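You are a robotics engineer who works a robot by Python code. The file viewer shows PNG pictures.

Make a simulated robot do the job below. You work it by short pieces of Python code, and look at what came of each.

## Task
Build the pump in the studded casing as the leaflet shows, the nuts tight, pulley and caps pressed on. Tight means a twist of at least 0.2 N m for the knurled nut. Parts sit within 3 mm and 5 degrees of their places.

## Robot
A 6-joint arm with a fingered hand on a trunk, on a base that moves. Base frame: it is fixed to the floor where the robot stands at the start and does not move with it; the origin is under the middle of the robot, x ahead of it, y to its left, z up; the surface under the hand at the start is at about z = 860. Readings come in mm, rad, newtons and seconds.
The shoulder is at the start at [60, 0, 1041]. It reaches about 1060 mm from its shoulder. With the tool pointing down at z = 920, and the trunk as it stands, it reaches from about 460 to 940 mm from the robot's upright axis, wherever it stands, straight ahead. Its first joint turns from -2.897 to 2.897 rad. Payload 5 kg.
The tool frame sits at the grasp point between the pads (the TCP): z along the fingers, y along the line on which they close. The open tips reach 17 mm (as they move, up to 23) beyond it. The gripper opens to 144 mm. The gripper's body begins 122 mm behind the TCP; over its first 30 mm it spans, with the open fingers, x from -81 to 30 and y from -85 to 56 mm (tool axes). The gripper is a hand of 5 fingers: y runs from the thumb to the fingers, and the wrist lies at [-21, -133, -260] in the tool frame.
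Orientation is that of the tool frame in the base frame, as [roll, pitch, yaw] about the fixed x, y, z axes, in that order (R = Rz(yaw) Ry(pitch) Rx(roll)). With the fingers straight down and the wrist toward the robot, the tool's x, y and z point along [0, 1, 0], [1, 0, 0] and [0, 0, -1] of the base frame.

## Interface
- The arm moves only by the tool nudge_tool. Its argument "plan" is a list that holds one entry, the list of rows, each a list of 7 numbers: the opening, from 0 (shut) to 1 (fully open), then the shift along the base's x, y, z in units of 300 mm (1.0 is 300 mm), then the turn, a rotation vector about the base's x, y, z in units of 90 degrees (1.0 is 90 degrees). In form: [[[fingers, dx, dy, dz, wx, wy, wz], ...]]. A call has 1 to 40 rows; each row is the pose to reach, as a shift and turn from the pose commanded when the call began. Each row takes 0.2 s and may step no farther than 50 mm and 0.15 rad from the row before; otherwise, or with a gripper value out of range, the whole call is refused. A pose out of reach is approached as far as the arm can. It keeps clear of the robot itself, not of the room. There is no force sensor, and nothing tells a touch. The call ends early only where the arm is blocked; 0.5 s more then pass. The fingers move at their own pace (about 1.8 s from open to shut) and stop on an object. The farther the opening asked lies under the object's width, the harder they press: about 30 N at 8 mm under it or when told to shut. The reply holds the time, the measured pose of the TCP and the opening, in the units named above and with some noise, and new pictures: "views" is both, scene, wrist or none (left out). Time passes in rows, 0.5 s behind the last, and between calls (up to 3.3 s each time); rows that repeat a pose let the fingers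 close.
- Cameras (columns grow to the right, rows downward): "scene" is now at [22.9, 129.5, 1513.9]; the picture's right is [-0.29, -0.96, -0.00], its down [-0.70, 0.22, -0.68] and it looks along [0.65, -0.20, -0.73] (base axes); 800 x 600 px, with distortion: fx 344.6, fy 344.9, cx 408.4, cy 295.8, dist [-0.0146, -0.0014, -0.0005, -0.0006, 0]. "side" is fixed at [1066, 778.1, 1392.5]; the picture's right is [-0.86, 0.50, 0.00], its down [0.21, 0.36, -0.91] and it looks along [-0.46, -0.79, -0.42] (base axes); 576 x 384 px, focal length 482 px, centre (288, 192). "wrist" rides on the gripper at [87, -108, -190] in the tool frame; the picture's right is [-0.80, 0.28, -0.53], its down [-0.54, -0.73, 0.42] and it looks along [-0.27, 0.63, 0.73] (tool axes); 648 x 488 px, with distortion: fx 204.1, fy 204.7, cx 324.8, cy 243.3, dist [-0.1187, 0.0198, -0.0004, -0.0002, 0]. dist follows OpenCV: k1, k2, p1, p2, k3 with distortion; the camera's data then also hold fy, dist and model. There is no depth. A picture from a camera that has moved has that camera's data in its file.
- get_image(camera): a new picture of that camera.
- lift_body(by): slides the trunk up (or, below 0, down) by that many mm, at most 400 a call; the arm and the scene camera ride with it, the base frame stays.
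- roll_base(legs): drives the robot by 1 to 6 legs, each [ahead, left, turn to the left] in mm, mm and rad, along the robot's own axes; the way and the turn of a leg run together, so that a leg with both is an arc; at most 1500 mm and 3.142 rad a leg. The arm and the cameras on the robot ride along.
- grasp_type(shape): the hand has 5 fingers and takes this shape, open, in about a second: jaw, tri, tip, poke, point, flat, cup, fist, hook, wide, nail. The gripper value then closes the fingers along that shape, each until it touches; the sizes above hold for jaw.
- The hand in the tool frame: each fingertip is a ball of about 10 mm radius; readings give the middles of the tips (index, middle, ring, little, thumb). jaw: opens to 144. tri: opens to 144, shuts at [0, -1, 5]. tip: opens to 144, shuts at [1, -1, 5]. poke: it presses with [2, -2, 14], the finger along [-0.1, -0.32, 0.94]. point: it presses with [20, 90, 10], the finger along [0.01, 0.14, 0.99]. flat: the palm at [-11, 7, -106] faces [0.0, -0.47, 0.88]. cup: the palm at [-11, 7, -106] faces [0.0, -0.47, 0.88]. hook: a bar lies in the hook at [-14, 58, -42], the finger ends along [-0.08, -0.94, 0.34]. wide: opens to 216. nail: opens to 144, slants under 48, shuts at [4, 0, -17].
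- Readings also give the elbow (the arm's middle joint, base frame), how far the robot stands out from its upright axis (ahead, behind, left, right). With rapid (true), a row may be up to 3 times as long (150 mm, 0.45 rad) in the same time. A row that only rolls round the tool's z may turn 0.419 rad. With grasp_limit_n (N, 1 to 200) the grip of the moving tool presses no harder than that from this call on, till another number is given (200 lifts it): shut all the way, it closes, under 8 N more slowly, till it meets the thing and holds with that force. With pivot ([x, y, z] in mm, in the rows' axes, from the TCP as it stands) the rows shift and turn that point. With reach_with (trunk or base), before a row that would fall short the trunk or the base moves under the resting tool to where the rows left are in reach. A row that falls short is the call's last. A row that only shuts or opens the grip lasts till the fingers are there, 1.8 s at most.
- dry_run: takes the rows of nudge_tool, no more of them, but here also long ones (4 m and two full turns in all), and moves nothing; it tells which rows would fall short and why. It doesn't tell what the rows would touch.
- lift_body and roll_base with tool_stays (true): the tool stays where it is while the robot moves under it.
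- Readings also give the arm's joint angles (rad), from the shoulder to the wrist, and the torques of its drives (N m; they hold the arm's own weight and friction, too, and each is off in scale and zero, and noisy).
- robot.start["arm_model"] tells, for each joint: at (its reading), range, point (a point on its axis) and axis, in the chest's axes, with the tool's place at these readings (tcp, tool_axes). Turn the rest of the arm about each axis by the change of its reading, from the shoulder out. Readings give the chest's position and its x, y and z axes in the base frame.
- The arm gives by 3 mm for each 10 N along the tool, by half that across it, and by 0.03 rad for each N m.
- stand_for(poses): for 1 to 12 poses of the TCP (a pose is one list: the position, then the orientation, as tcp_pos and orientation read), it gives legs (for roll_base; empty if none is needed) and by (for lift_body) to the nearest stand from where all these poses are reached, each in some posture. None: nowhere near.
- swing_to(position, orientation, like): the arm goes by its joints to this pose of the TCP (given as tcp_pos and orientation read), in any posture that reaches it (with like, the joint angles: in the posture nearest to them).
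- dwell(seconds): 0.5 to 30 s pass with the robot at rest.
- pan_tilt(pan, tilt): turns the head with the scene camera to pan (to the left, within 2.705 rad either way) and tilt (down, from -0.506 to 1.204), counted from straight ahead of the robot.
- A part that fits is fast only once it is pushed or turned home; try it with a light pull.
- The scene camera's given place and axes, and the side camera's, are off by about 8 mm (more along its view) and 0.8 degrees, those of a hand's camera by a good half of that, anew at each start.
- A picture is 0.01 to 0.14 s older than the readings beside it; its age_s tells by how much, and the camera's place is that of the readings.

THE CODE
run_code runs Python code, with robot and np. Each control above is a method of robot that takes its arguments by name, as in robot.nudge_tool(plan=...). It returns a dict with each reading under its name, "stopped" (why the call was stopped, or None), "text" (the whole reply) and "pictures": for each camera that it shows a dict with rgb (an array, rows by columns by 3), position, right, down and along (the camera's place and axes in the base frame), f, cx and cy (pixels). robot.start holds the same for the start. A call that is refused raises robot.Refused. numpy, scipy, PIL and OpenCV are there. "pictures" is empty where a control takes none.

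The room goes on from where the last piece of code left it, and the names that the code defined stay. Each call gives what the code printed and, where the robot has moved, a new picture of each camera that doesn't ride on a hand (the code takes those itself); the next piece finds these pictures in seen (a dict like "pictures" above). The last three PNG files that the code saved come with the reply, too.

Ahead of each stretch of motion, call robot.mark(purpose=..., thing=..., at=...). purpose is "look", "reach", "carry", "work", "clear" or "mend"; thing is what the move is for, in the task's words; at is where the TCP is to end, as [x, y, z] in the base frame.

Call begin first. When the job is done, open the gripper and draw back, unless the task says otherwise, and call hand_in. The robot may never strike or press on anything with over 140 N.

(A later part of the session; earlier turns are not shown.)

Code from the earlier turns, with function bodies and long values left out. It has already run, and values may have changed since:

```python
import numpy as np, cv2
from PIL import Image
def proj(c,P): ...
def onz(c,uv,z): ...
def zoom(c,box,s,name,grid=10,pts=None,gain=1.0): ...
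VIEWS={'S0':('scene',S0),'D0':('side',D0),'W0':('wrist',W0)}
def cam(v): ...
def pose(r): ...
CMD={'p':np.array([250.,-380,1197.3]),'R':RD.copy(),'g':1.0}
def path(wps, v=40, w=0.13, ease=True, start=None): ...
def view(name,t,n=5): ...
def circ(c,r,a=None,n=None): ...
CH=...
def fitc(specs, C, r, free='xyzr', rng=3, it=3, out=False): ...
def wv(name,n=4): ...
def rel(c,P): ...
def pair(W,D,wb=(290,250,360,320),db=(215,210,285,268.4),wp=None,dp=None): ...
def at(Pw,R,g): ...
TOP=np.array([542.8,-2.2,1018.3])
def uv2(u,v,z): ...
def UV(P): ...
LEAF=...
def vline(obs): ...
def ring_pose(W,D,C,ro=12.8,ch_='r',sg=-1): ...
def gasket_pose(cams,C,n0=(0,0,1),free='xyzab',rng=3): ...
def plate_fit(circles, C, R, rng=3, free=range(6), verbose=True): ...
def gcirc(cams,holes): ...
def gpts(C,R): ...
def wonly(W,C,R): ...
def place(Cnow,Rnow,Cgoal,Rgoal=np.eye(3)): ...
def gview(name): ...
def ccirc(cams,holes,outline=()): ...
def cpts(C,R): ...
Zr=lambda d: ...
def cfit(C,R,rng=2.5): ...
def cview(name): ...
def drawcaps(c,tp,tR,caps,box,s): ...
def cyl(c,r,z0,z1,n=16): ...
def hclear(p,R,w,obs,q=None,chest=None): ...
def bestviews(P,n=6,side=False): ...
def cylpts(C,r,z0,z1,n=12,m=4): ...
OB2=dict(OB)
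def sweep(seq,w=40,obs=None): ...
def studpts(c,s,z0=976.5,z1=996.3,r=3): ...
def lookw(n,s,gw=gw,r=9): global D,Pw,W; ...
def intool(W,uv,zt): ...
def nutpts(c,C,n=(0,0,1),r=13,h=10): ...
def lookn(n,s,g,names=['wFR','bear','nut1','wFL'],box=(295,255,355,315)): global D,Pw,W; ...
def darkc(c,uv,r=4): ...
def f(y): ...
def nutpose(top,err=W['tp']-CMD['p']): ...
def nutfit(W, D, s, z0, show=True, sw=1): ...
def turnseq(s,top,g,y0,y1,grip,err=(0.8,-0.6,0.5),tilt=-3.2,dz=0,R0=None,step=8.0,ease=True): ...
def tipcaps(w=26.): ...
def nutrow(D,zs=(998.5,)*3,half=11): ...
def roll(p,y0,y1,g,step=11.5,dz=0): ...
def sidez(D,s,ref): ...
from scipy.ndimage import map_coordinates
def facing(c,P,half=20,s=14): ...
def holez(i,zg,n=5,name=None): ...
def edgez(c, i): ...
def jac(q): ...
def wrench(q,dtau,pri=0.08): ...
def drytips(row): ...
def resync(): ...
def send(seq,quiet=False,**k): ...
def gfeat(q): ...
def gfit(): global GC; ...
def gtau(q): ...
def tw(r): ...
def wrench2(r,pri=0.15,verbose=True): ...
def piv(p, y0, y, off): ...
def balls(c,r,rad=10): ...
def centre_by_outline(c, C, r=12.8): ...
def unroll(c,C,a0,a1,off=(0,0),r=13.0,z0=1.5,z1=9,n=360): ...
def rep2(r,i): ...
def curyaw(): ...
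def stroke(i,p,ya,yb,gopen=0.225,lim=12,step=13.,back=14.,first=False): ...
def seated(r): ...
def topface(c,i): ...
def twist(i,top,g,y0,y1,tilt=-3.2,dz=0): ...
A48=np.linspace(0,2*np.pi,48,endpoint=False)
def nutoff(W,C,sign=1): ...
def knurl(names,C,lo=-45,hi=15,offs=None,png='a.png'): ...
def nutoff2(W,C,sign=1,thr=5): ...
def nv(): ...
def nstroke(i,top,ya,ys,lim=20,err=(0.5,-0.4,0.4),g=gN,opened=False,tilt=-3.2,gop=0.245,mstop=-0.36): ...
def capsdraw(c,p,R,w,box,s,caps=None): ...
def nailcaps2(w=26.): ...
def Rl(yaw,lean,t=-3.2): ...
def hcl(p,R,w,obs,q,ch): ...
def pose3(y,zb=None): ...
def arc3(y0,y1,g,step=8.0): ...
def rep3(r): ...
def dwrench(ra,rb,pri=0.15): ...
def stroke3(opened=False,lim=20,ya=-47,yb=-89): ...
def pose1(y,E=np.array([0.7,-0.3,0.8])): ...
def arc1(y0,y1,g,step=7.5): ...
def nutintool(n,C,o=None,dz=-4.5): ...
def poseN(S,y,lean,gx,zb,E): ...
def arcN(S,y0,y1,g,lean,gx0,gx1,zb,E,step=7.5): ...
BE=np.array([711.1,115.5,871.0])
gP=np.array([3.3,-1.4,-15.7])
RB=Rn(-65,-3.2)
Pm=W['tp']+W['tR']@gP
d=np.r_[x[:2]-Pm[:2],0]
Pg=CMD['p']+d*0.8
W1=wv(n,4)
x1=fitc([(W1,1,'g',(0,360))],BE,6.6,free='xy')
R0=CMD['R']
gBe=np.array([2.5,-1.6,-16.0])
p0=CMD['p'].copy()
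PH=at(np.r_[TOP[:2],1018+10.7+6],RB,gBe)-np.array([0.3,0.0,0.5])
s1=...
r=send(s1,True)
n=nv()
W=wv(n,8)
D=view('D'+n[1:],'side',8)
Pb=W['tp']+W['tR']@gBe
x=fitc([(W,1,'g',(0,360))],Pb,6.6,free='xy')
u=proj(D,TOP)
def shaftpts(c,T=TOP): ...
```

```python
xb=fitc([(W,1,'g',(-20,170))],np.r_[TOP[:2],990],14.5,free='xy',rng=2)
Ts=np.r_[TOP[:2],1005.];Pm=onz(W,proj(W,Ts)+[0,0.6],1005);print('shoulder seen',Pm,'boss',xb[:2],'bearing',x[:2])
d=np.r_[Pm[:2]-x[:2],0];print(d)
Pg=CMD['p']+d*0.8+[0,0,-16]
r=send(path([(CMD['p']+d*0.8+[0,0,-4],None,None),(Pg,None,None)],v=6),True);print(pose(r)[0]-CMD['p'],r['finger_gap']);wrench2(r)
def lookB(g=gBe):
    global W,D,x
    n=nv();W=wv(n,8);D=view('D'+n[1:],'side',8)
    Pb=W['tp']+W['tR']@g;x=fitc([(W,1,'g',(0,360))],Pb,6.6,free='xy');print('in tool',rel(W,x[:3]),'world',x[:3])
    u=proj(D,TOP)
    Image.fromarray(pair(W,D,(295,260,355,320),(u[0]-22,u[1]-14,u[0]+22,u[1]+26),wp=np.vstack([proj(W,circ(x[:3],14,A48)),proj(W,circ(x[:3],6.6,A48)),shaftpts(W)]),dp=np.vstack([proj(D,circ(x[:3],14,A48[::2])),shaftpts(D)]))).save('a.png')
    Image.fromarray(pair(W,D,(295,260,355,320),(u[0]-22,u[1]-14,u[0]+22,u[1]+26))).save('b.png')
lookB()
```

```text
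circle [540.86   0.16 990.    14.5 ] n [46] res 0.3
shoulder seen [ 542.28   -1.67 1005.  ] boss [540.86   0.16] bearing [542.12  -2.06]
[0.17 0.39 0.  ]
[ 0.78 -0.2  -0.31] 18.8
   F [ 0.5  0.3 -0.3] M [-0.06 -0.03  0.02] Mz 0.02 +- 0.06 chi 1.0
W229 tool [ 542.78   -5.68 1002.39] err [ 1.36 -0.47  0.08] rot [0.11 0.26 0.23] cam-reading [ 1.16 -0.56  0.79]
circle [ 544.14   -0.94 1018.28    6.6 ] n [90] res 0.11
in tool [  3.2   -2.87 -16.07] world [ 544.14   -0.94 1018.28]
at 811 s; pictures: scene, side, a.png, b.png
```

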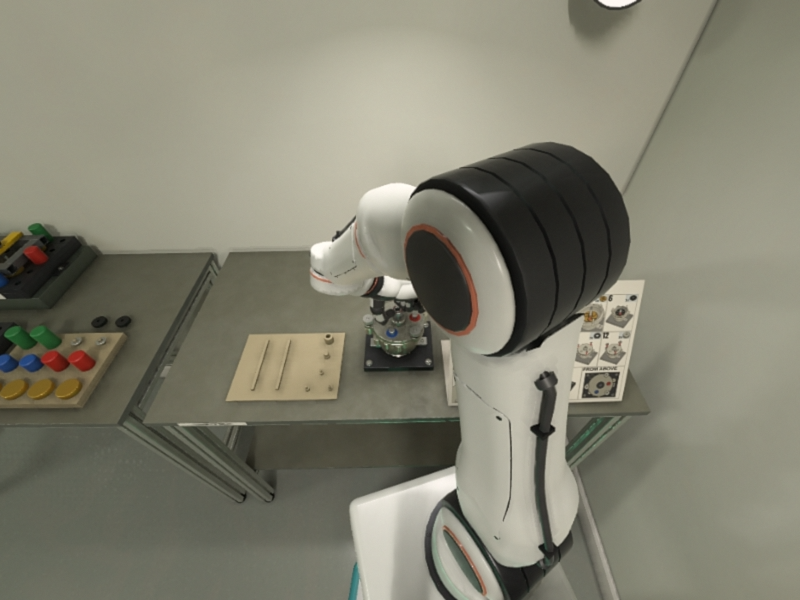

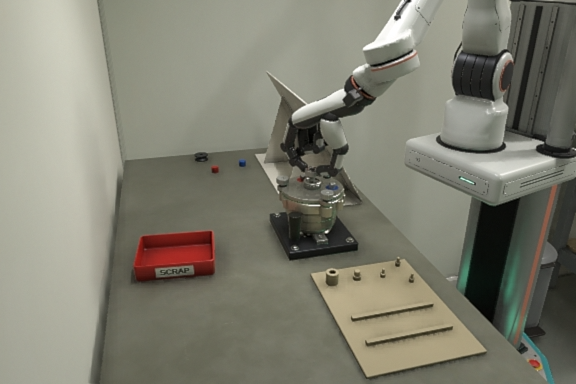

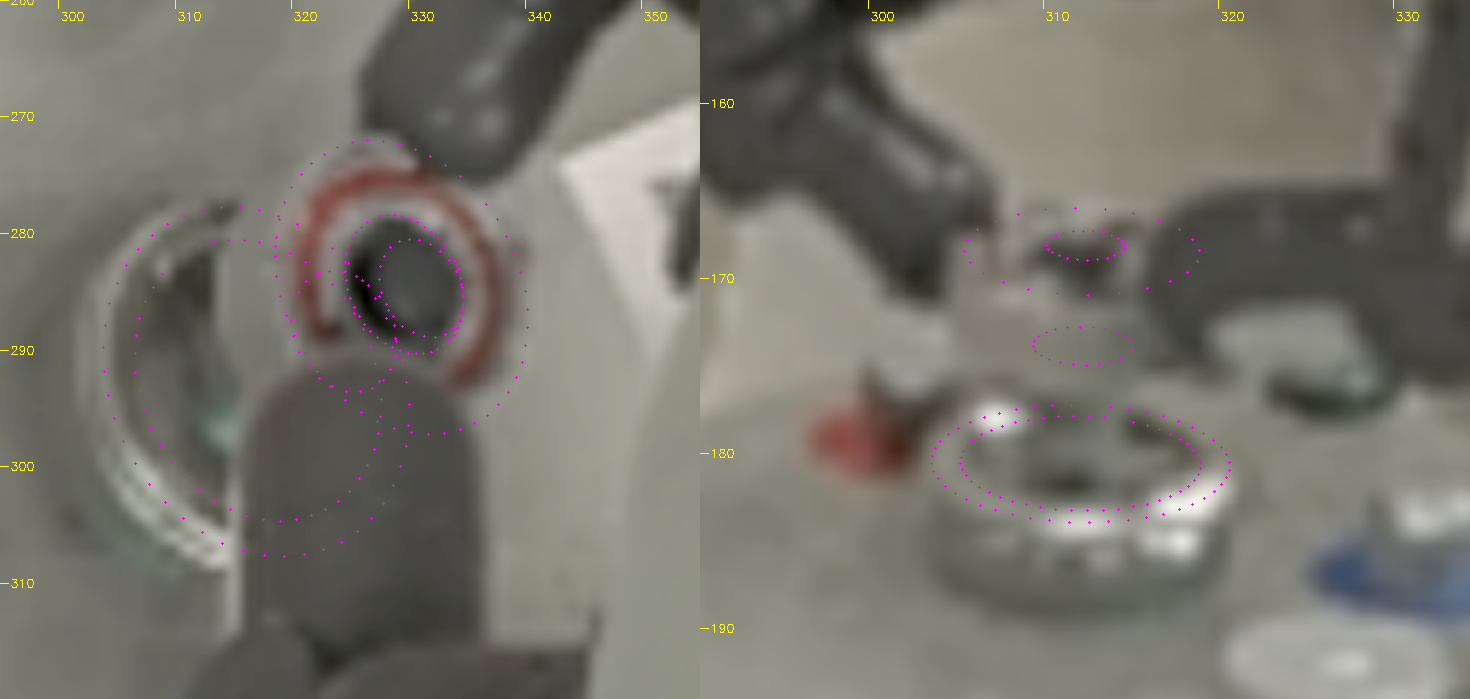

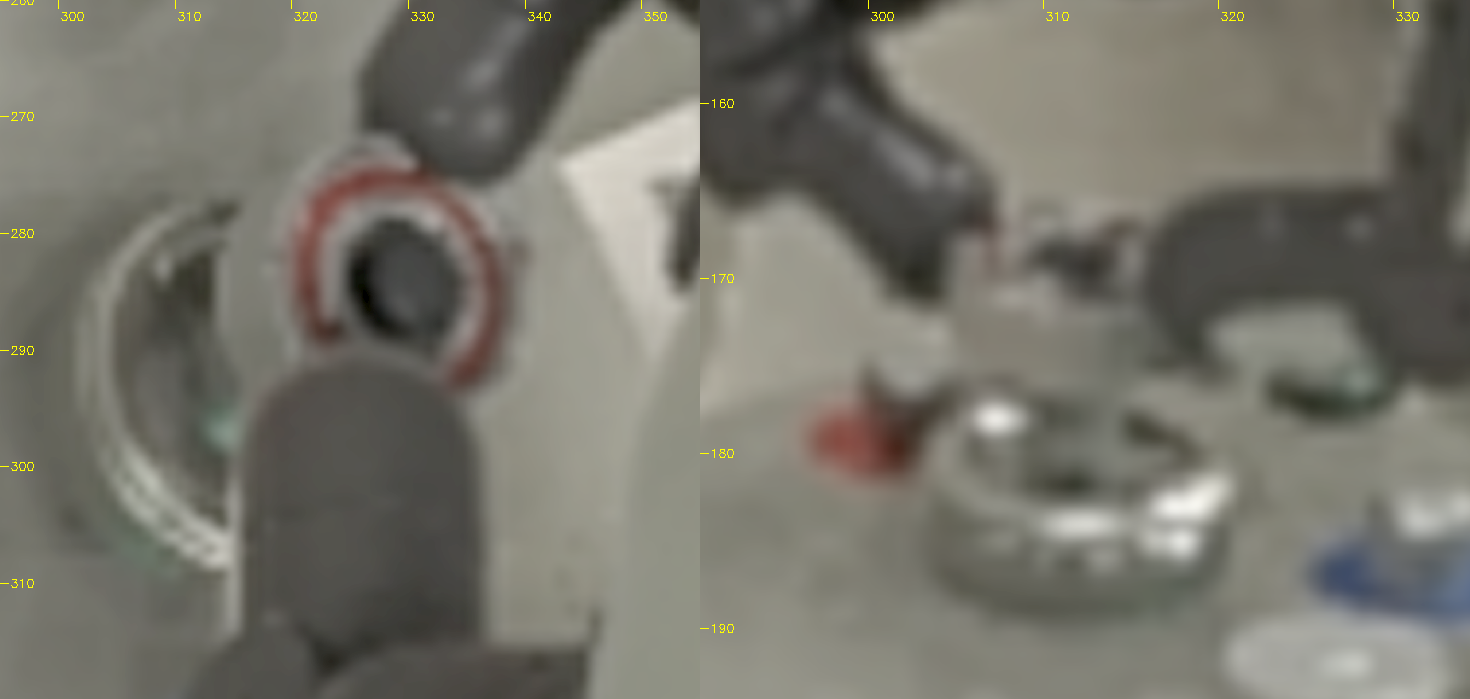

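```python
Pg=CMD['p'].copy();Pg[2]=987.0
r=send(path([(Pg,None,None)],v=5),True);print(pose(r)[0]-CMD['p'],r['finger_gap']);wrench2(r)
lookB(np.array([2.5,-1.6,-13.]))
```

```text
[ 0.58  0.1  -1.1 ] 18.0
   F [ 1.1 -0.6 -2.1] M [ 0.01 -0.   -0.  ] Mz -0.00 +- 0.06 chi 0.5
W230 tool [542.63  -5.69 987.3 ] err [ 1.21 -0.49  0.3 ] rot [0.19 0.2  0.22] cam-reading [ 1.27 -1.18  2.79]
circle [ 543.2    -3.32 1000.19    6.6 ] n [55] res 0.32
in tool [  1.5   -1.24 -12.98] world [ 543.2    -3.32 1000.19]
at 812 s; pictures: scene, side, a.png, b.png
```

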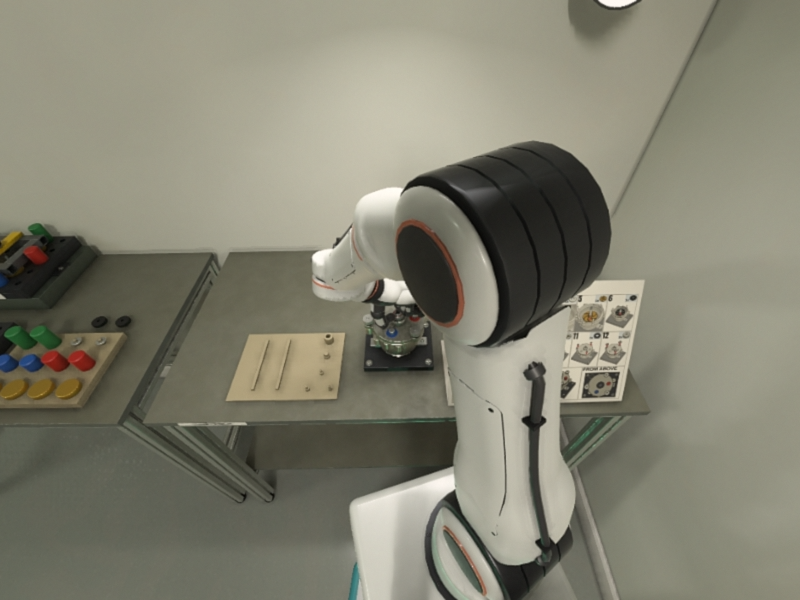

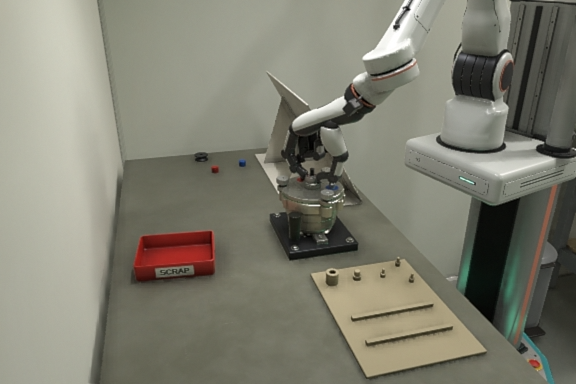

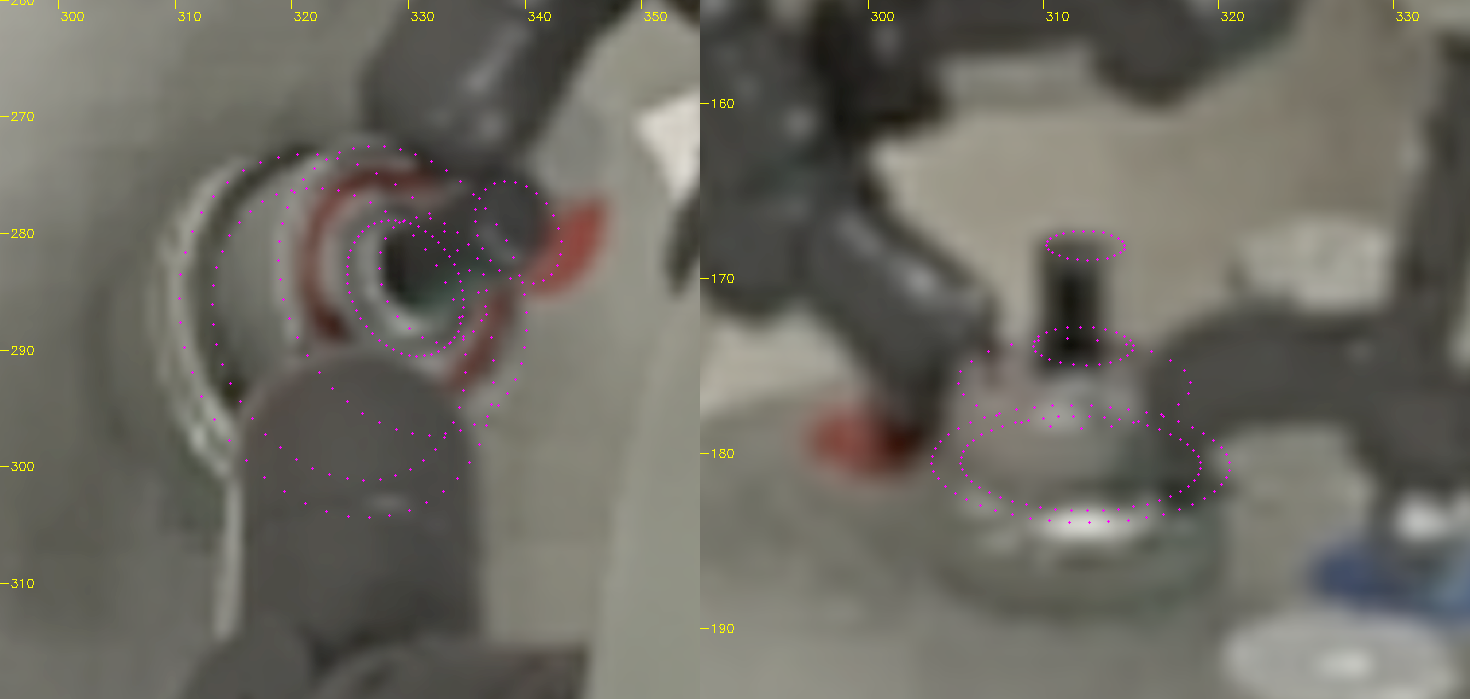

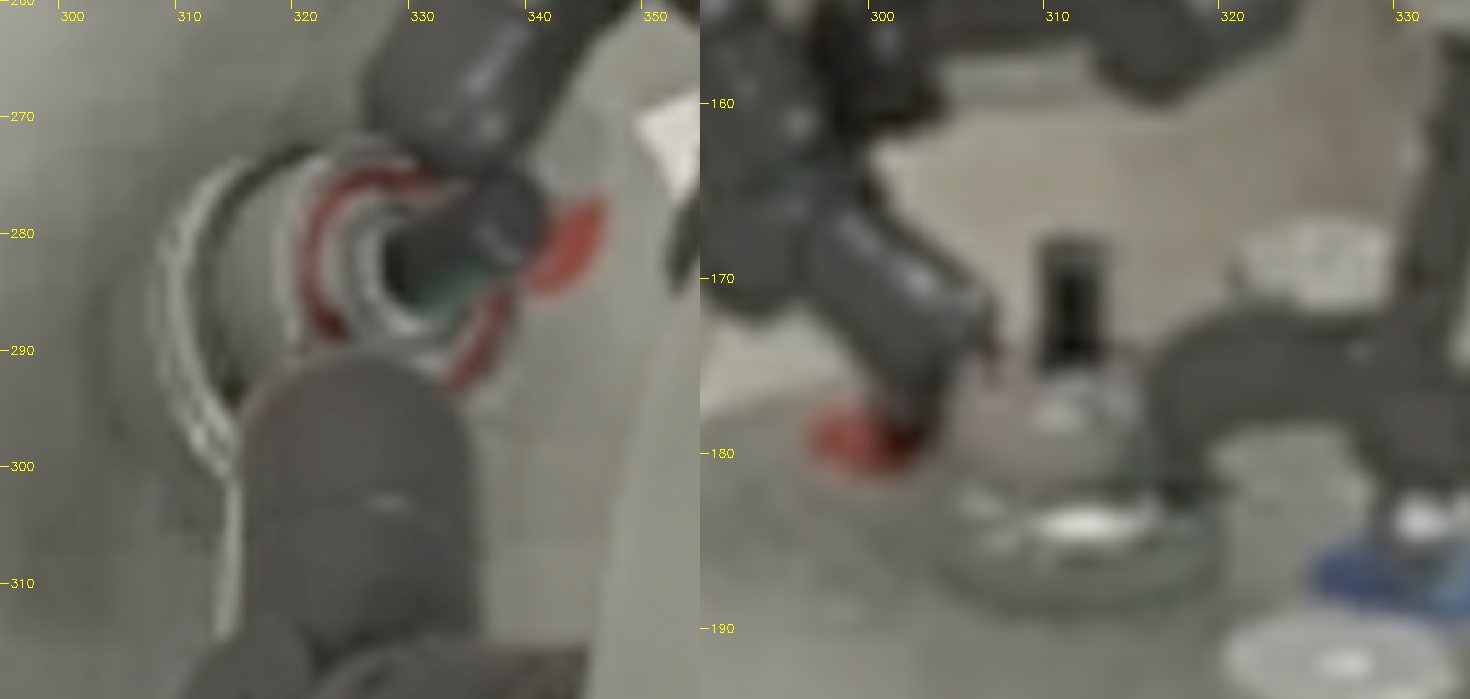

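```python
Pg=CMD['p']+[-0.8,0.2,-1.2]
r=send([(Pg,CMD['R'],0.0),(Pg,CMD['R'],0.23)],True);print(pose(r)[0]-CMD['p'],r['finger_gap']);wrench2(r)
lookB(np.array([2.5,-1.6,-9.]))
```

```text
[-0.22  0.9   0.9 ] 33.8
   F [-0.6  0.2  0. ] M [-0.03 -0.01  0.04] Mz 0.04 +- 0.06 chi 0.5
W231 tool [541.09  -4.34 986.93] err [0.47 0.66 1.13] rot [0.17 0.19 0.23] cam-reading [ 1.38 -0.48  0.45]
circle [544.36   0.1  995.83   6.6 ] n [64] res 0.43
in tool [ 4.83 -2.16 -9.03] world [544.36   0.1  995.83]
at 814 s; pictures: scene, side, a.png, b.png
```

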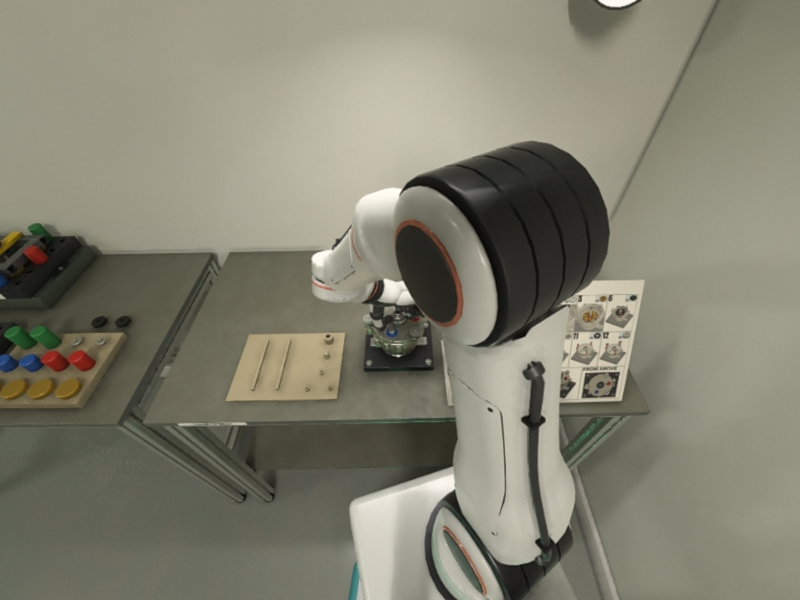

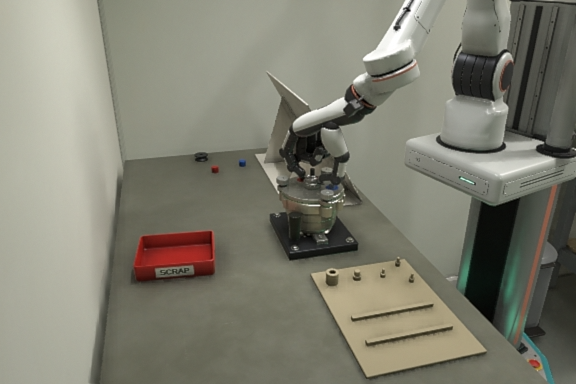

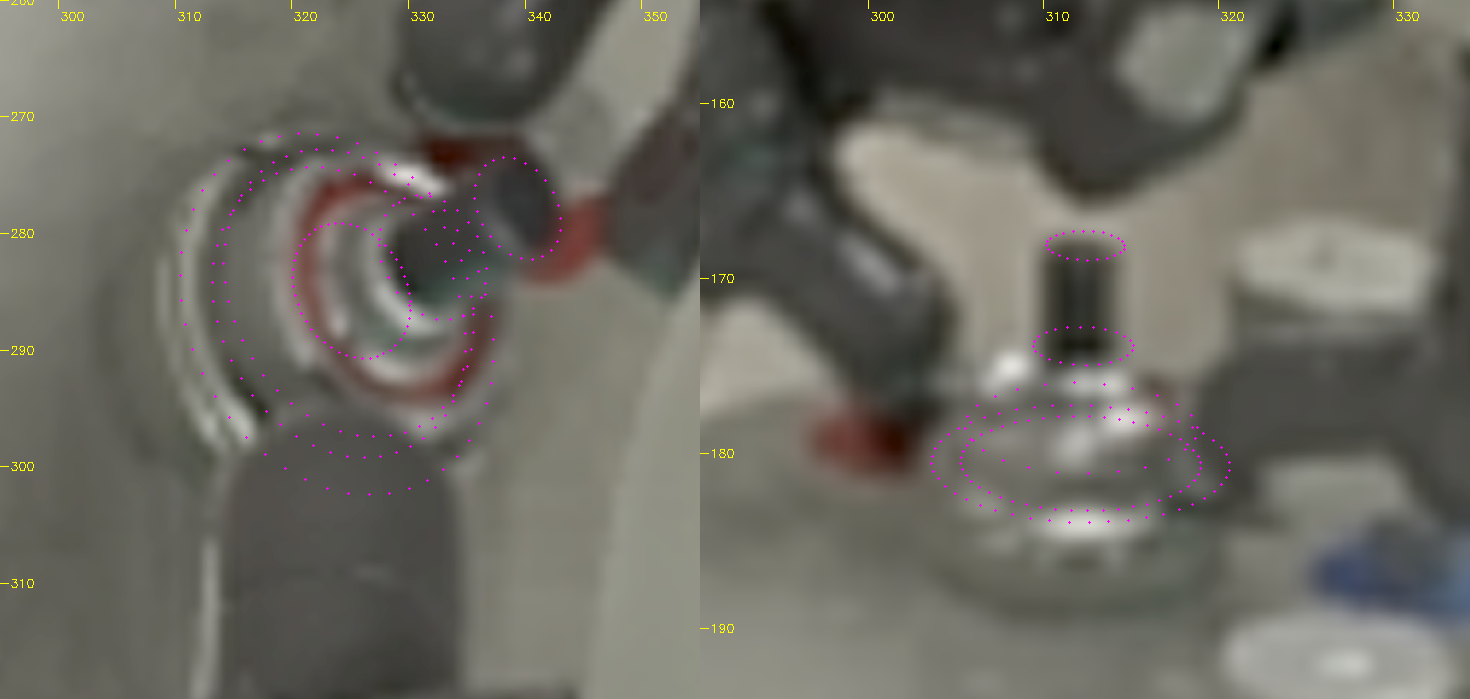

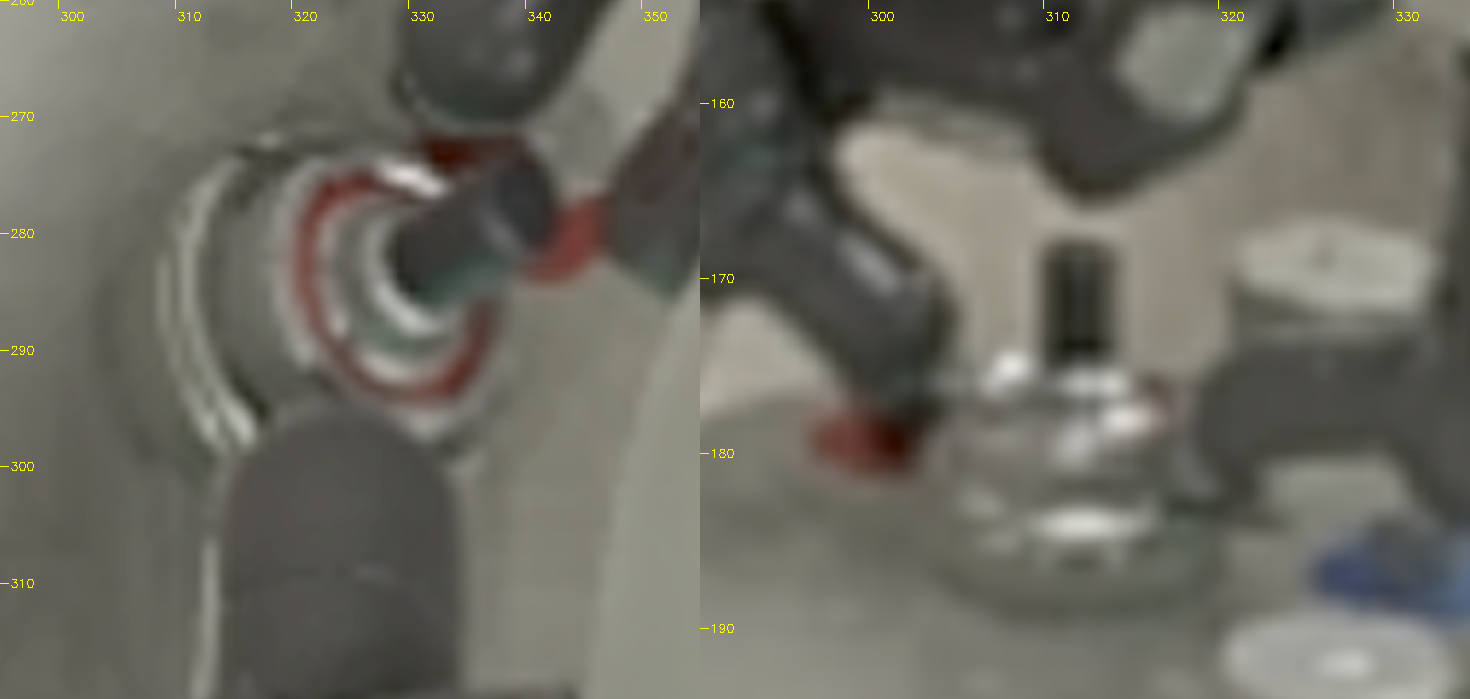

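```python
def redring(W,C,r=10.2):
    im=W['rgb'].astype(float);red=im[...,0]-0.5*(im[...,1]+im[...,2]);a=np.linspace(0,2*np.pi,72,endpoint=False)
    def sc(x):
        u=proj(W,circ(np.r_[x[:2],C[2]],x[2],a));v=map_coordinates(red,[u[:,1],u[:,0]],order=3);return -np.clip(v,0,35).mean()
    from scipy.optimize import minimize
    best=min((minimize(sc,[C[0]+dx,C[1]+dy,r],method='Nelder-Mead',options=dict(initial_simplex=np.array([C[0]+dx,C[1]+dy,r])+np.vstack([np.zeros(3),np.eye(3)*0.7]))) for dx in(-2,0,2) for dy in(-2,0,2)),key=lambda s:s.fun)
    return best.x,best.fun
for n in ('W226','W228','W229','W230','W231'):
    Wn=cam(n);z=Wn['tp'][2]+14;x_,f_=redring(Wn,np.r_[(Wn['tp']+Wn['tR']@[2.5,-1.6,-14])[:2],z]);u=proj(Wn,np.r_[x_[:2],z]);print(n,x_.round(2),round(f_,1),'px',u.round(2),'in tool at -14',intool(Wn,u,-14).round(1))
W=cam('W231');print('axis px',[(z,proj(W,np.r_[TOP[:2],z]).round(1)) for z in (990,995,1000,1005,1018)])
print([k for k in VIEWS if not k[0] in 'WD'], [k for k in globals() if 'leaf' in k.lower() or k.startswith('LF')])
import glob;print(glob.glob('*.png'))
```

```text
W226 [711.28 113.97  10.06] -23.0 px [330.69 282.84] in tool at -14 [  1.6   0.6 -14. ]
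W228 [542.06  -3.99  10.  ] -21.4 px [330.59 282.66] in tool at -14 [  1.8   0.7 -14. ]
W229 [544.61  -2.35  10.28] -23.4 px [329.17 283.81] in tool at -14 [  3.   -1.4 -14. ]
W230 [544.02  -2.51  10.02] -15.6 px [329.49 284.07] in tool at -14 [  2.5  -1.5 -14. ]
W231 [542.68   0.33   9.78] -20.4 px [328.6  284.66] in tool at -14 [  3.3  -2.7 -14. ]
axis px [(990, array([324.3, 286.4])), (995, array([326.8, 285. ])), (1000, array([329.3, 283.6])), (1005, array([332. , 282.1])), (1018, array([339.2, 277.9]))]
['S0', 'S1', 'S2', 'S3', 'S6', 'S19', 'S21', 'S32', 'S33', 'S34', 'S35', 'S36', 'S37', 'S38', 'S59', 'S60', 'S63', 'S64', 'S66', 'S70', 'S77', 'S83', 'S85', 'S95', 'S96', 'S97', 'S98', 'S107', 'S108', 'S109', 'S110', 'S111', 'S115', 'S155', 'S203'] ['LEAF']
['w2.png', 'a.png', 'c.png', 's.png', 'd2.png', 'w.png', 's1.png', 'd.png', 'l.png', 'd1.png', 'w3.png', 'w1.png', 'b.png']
at 814 s; pictures: none, as the robot has not moved
```

```python
print(LEAF if not isinstance(LEAF,np.ndarray) or LEAF.size<40 else LEAF.shape)
for f in ('l.png','s.png','s1.png','w.png'): print(f,Image.open(f).size)
best=[]
Pl=np.array([420.,-150,900])
for k,(t,c) in VIEWS.items():
    c=cam(k);d=Pl-c['position'];u=proj(c,Pl);h,w=c['rgb'].shape[:2]
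    if d@np.array(c['along'])>0 and 0<u[0]<w and 0<u[1]<h and (0.961*c['position'][0]-0.276*c['position'][1])<420: best.append((round(np.linalg.norm(d)/c['f'],2),k,u.round()))
print(sorted(best,key=lambda b:b[0])[:20])
Image.open('l.png').save('a.png')
```

```text
(940, 3)
l.png (1600, 1100)
s.png (1600, 1360)
s1.png (1680, 1080)
w.png (1560, 1500)
[(np.float64(1.6), 'W37', array([309., 465.])), (np.float64(1.66), 'W35', array([301., 447.])), (np.float64(1.67), 'W36', array([300., 463.])), (np.float64(1.78), 'W88', array([391., 396.])), (np.float64(1.78), 'W89', array([392., 395.])), (np.float64(1.79), 'W87', array([389., 394.])), (np.float64(1.8), 'W86', array([387., 394.])), (np.float64(1.82), 'W34', array([291., 429.])), (np.float64(1.83), 'W62', array([383., 395.])), (np.float64(1.83), 'W63', array([383., 396.])), (np.float64(1.84), 'W85', array([379., 394.])), (np.float64(1.92), 'W84', array([368., 394.])), (np.float64(1.94), 'W61', array([372., 396.])), (np.float64(1.97), 'W38', array([295., 446.])), (np.float64(2.03), 'W83', array([356., 393.])), (np.float64(2.04), 'W90', array([356., 393.])), (np.float64(2.05), 'W60', array([360., 396.])), (np.float64(2.07), 'W48', array([353., 386.])), (np.float64(2.15), 'W212', array([396., 390.])), (np.float64(2.2), 'W145', array([398., 397.]))]
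at 814 s; pictures: a.png
```

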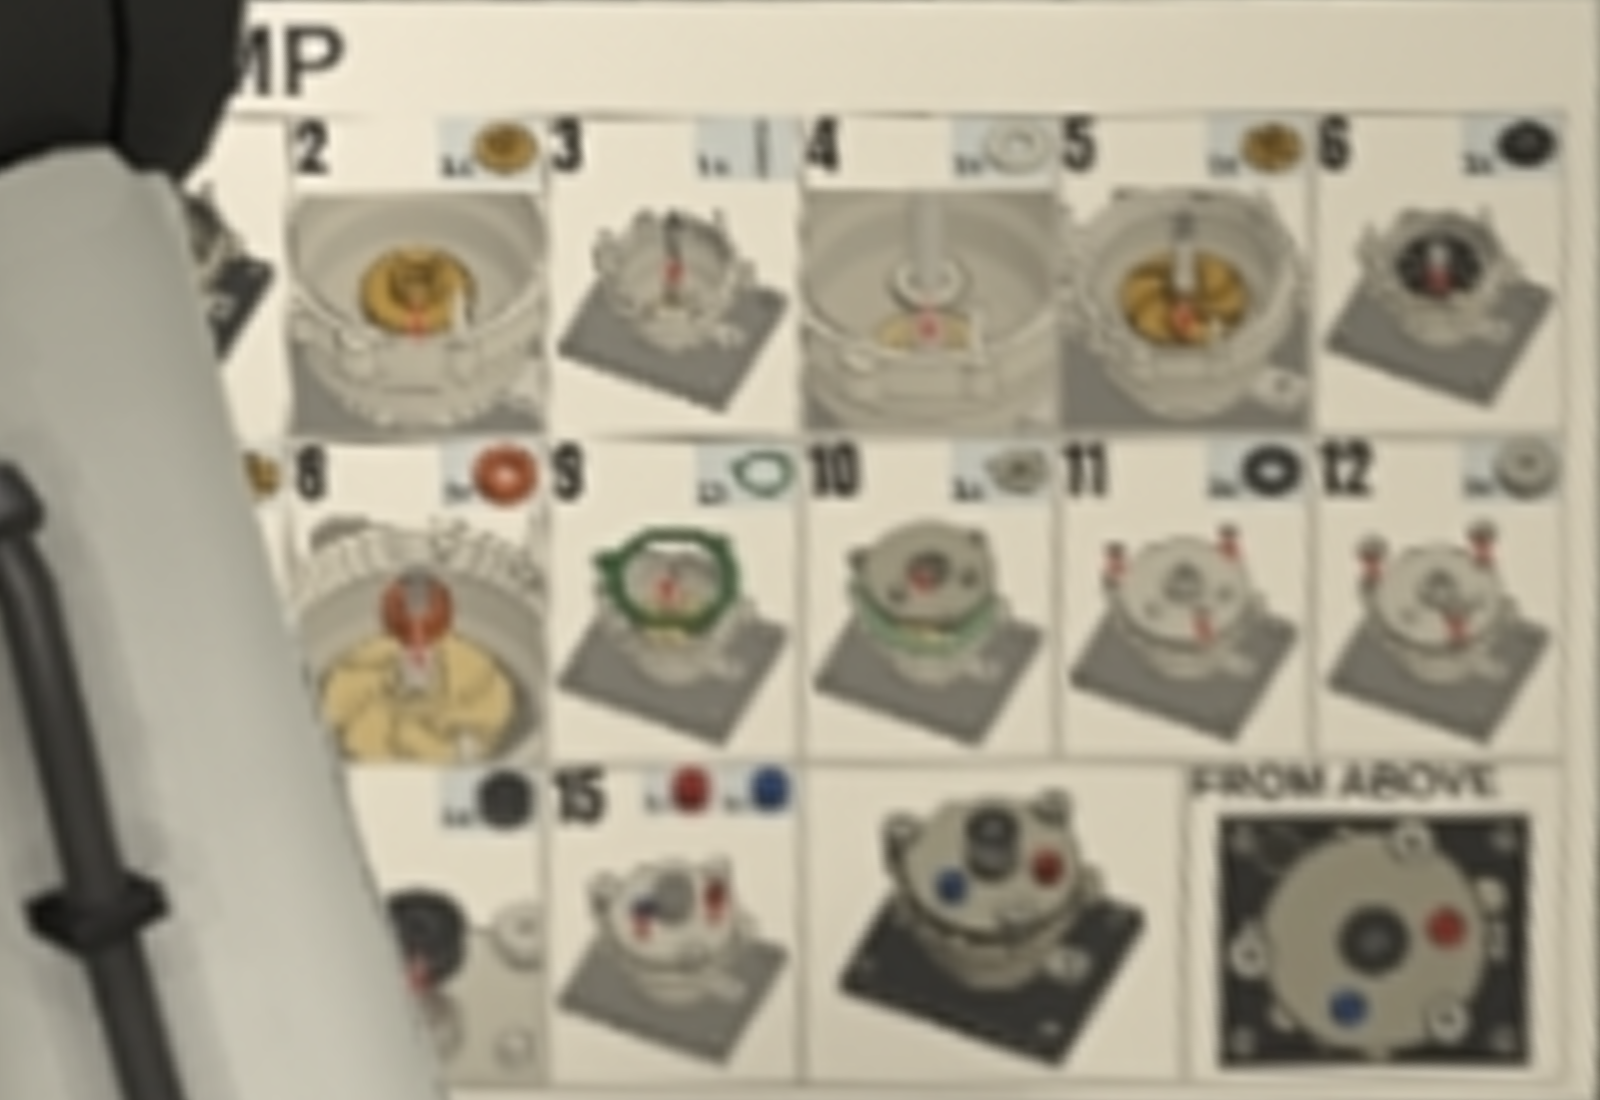

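```python
ims=[]
for n in ('W228','W200','W195','W139','W146','W160'):
    Wn=cam(n);C_=np.r_[TOP[:2],990];u=proj(Wn,C_);sc=np.linalg.norm(C_-Wn['position'])/Wn['f'];h=26/sc
    pts=np.vstack([proj(Wn,circ(C_,14.5,A48)),proj(Wn,circ(C_-[0,0,5],6,A48[::2])),proj(Wn,circ(C_+[0,0,15],6,A48[::2]))])
    v=Wn['position']-C_;print(n,round(sc,2),'elev',np.degrees(np.arctan2(v[2],np.hypot(*v[:2]))).round())
    a=zoom(Wn,(u[0]-h,u[1]-h,u[0]+h,u[1]+h),260/h+1e-6,None,grid=0,gain=1.3)[:520,:520];b=zoom(Wn,(u[0]-h,u[1]-h,u[0]+h,u[1]+h),260/h+1e-6,None,grid=0,gain=1.3,pts=pts)[:520,:520]
    ims.append(np.vstack([a,b]))
Image.fromarray(np.hstack(ims[:3])).save('a.png');Image.fromarray(np.hstack(ims[3:])).save('b.png')
```

```text
W228 1.27 elev 56.0
W200 0.88 elev 49.0
W195 1.1 elev 45.0
W139 0.41 elev 58.0
W146 1.06 elev 66.0
W160 1.15 elev 67.0
at 814 s; pictures: a.png, b.png
```

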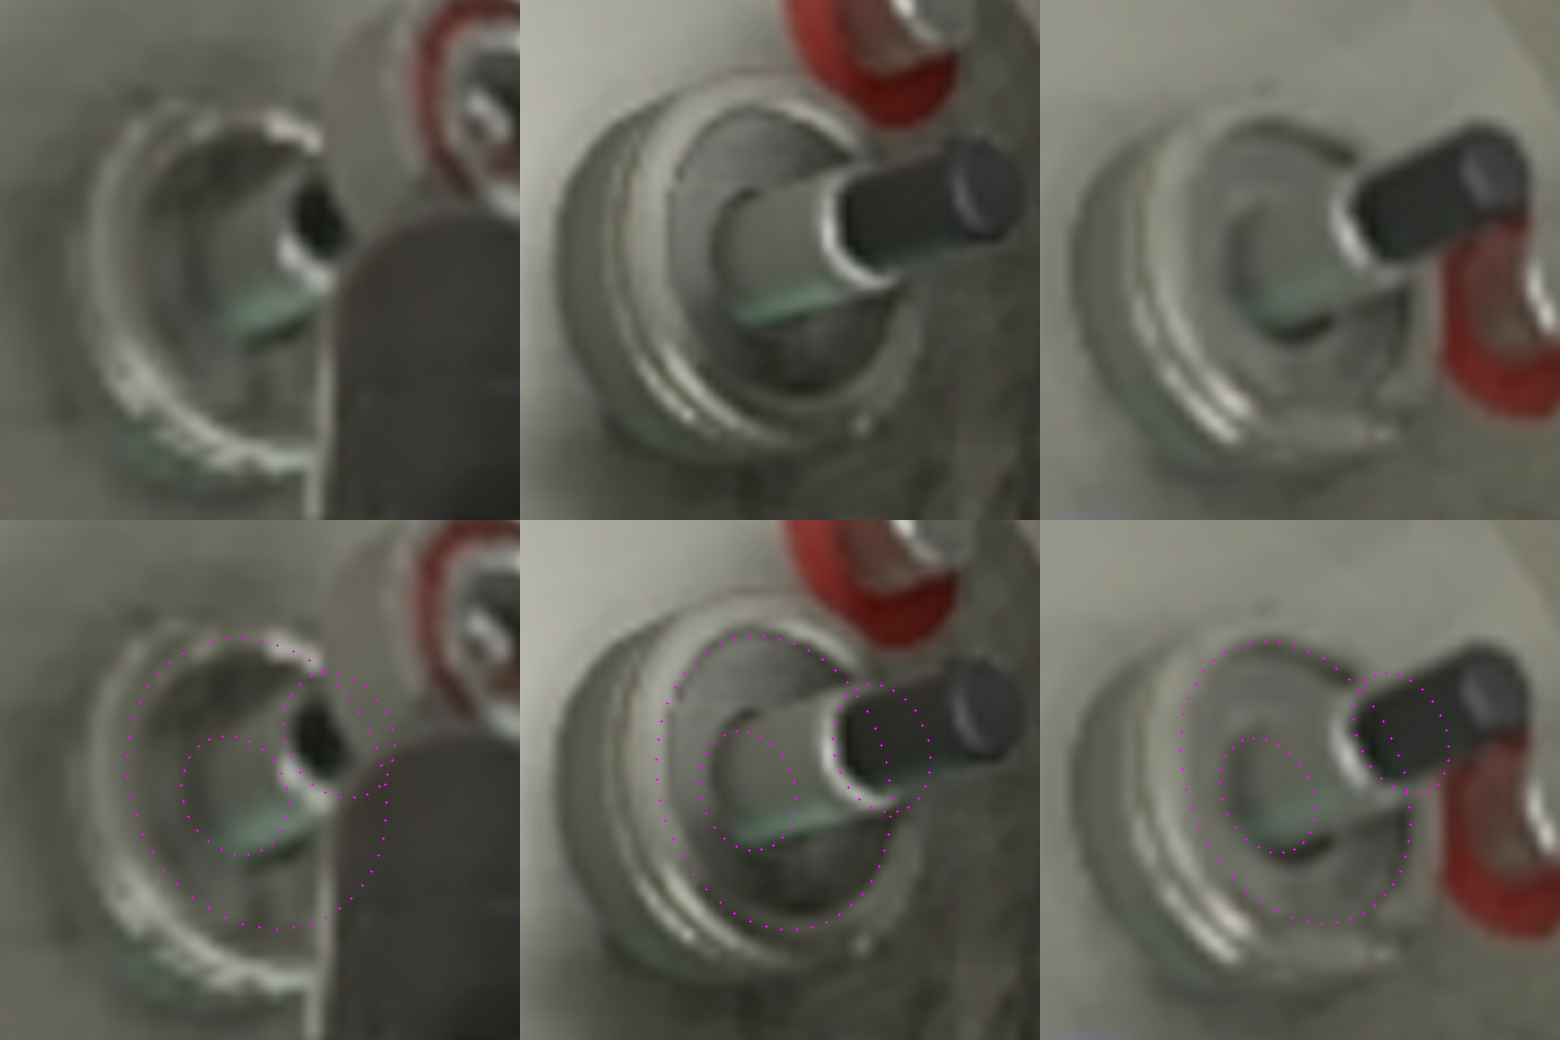

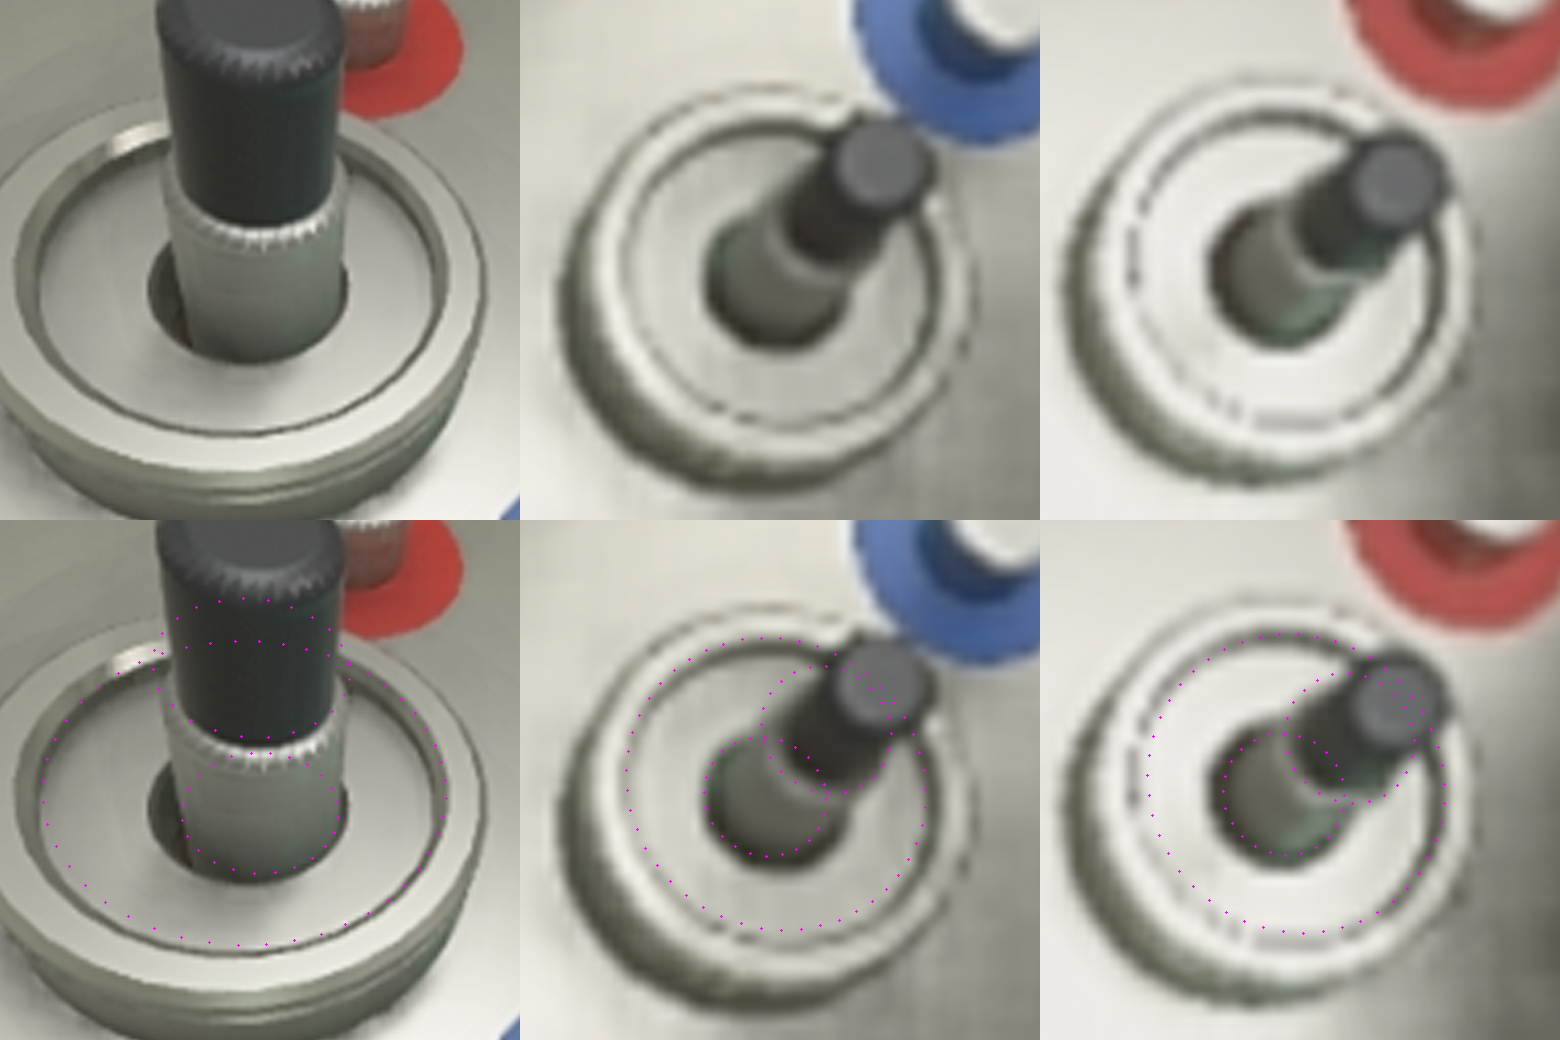

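```python
Wn=cam('W139');C_=np.r_[TOP[:2],990];u=proj(Wn,C_);sc=np.linalg.norm(C_-Wn['position'])/Wn['f'];h=26/sc;s_=260/h
def px(x,y): return np.array([u[0]-h+x/s_,u[1]-h+y/s_])
rim=[px(*p) for p in ((250,472),(150,462),(60,422),(350,452),(430,400),(478,330),(487,270),(465,195),(420,148),(100,112),(40,148),(160,97))]
hole=[px(*p) for p in ((148,290),(155,320),(175,345),(215,362),(255,365),(300,355),(335,325),(348,292),(160,255))]
def circfit(P):
    A=np.c_[2*P[:,:2],np.ones(len(P))];s=np.linalg.lstsq(A,(P[:,:2]**2).sum(1),rcond=None)[0];return s[:2],np.sqrt(s[2]+s[:2]@s[:2])
c0,r0=circfit(np.array([onz(Wn,p,990) for p in rim]));print('rim',c0,r0)
for z in (990,989,988,987,986,985): c1,r1=circfit(np.array([onz(Wn,p,z) for p in hole]));print(z,(c1-c0).round(2),round(r1,2))
W=cam('W231');ims=[]
for z in (998.5,):
    x_,f_=redring(W,np.r_[TOP[:2],z]);print(x_,f_)
    pts=np.vstack([proj(W,circ(np.r_[x_[:2],z],x_[2],A48)),proj(W,circ(np.r_[x_[:2],z],14,A48)),proj(W,circ(np.r_[x_[:2],990],14,A48)),proj(W,circ(np.r_[x_[:2],990],18,A48))])
    ims=[zoom(W,(300,262,350,308),15,None,gain=1.4,pts=pts),zoom(W,(300,262,350,308),15,None,gain=1.4)]
Image.fromarray(np.hstack(ims)).save('a.png')
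```

```text
rim [542.96  -2.29] 18.334414602237302
990 [0.18 2.71] 7.07
989 [0.29 2.13] 7.17
988 [0.39 1.55] 7.27
987 [0.49 0.98] 7.37
986 [0.6 0.4] 7.46
985 [ 0.7  -0.18] 7.56
[542.28  -1.67   9.91] -20.38715346865448
at 814 s; pictures: a.png
```

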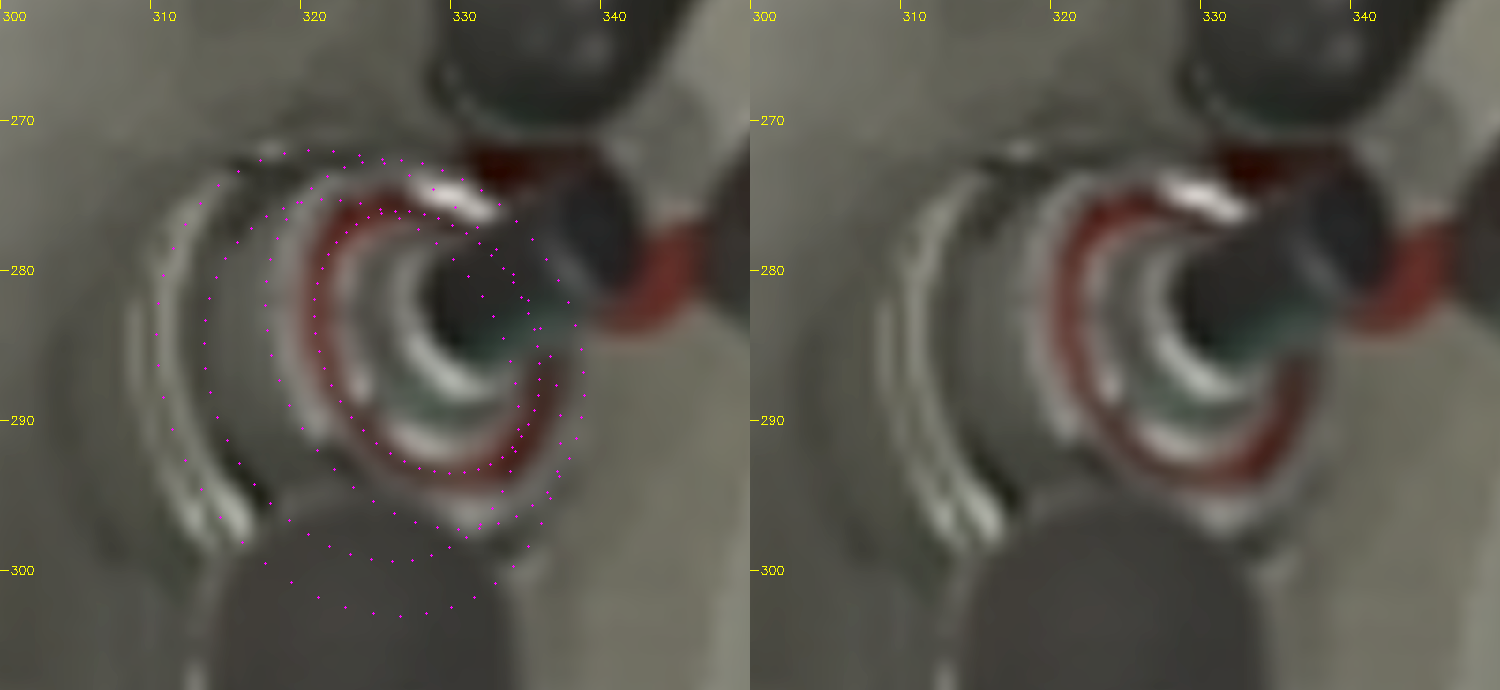

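```python
p0=CMD['p'].copy();R0=CMD['R']
Pc=at(np.r_[TOP[:2],1010.],R0,np.array([3.4,-1.4,-17]))-[0.6,0.3,0];print(Pc,p0)
def pz(z): return np.r_[Pc[:2],z]
robot.mark(purpose='work',thing='bearing: press home',at=[float(x) for x in pz(989.5)])
seq=[(p0+[0,0,4],R0,0.23),(pz(996.0),R0,0.23),(pz(997),R0,0.16),(pz(997),R0,0.082),(pz(997),R0,0.082),(pz(995),R0,0.082),(pz(992.5),R0,0.082),(pz(990),R0,0.082)]
r=send(seq,True,grasp_limit_n=8);print(pose(r)[0]-CMD['p'],r['finger_gap'],r['fingertips'][0],r['fingertips'][4]);wrench2(r)
def lookB2():
    global W,D
    n=nv();W=wv(n,8);D=view('D'+n[1:],'side',8);u=proj(D,TOP)
    Image.fromarray(pair(W,D,(295,260,355,320),(u[0]-22,u[1]-14,u[0]+22,u[1]+26))).save('b.png')
    x_,f_=redring(W,np.r_[TOP[:2],998]);print('ring at z998',x_,f_)
lookB2()
```

```text
[540.11  -6.06 993.1 ] [540.62  -5.   985.8 ]
[ 0.99 -0.54  3.9 ] 12.5 [3.7, 16.0, -16.3] [3.5, -17.2, -18.5]
   F [ 0.3 -0.5 -6.2] M [0.04 0.02 0.05] Mz 0.05 +- 0.06 chi 0.8
W232 tool [541.28  -6.97 993.57] err [ 1.17 -0.91  3.57] rot [0.17 0.08 0.21] cam-reading [ 0.37 -0.74 -0.67]
ring at z998 [552.74  -3.49  -0.  ] -34.850357047742506
at 817 s; pictures: scene, side, b.png
```

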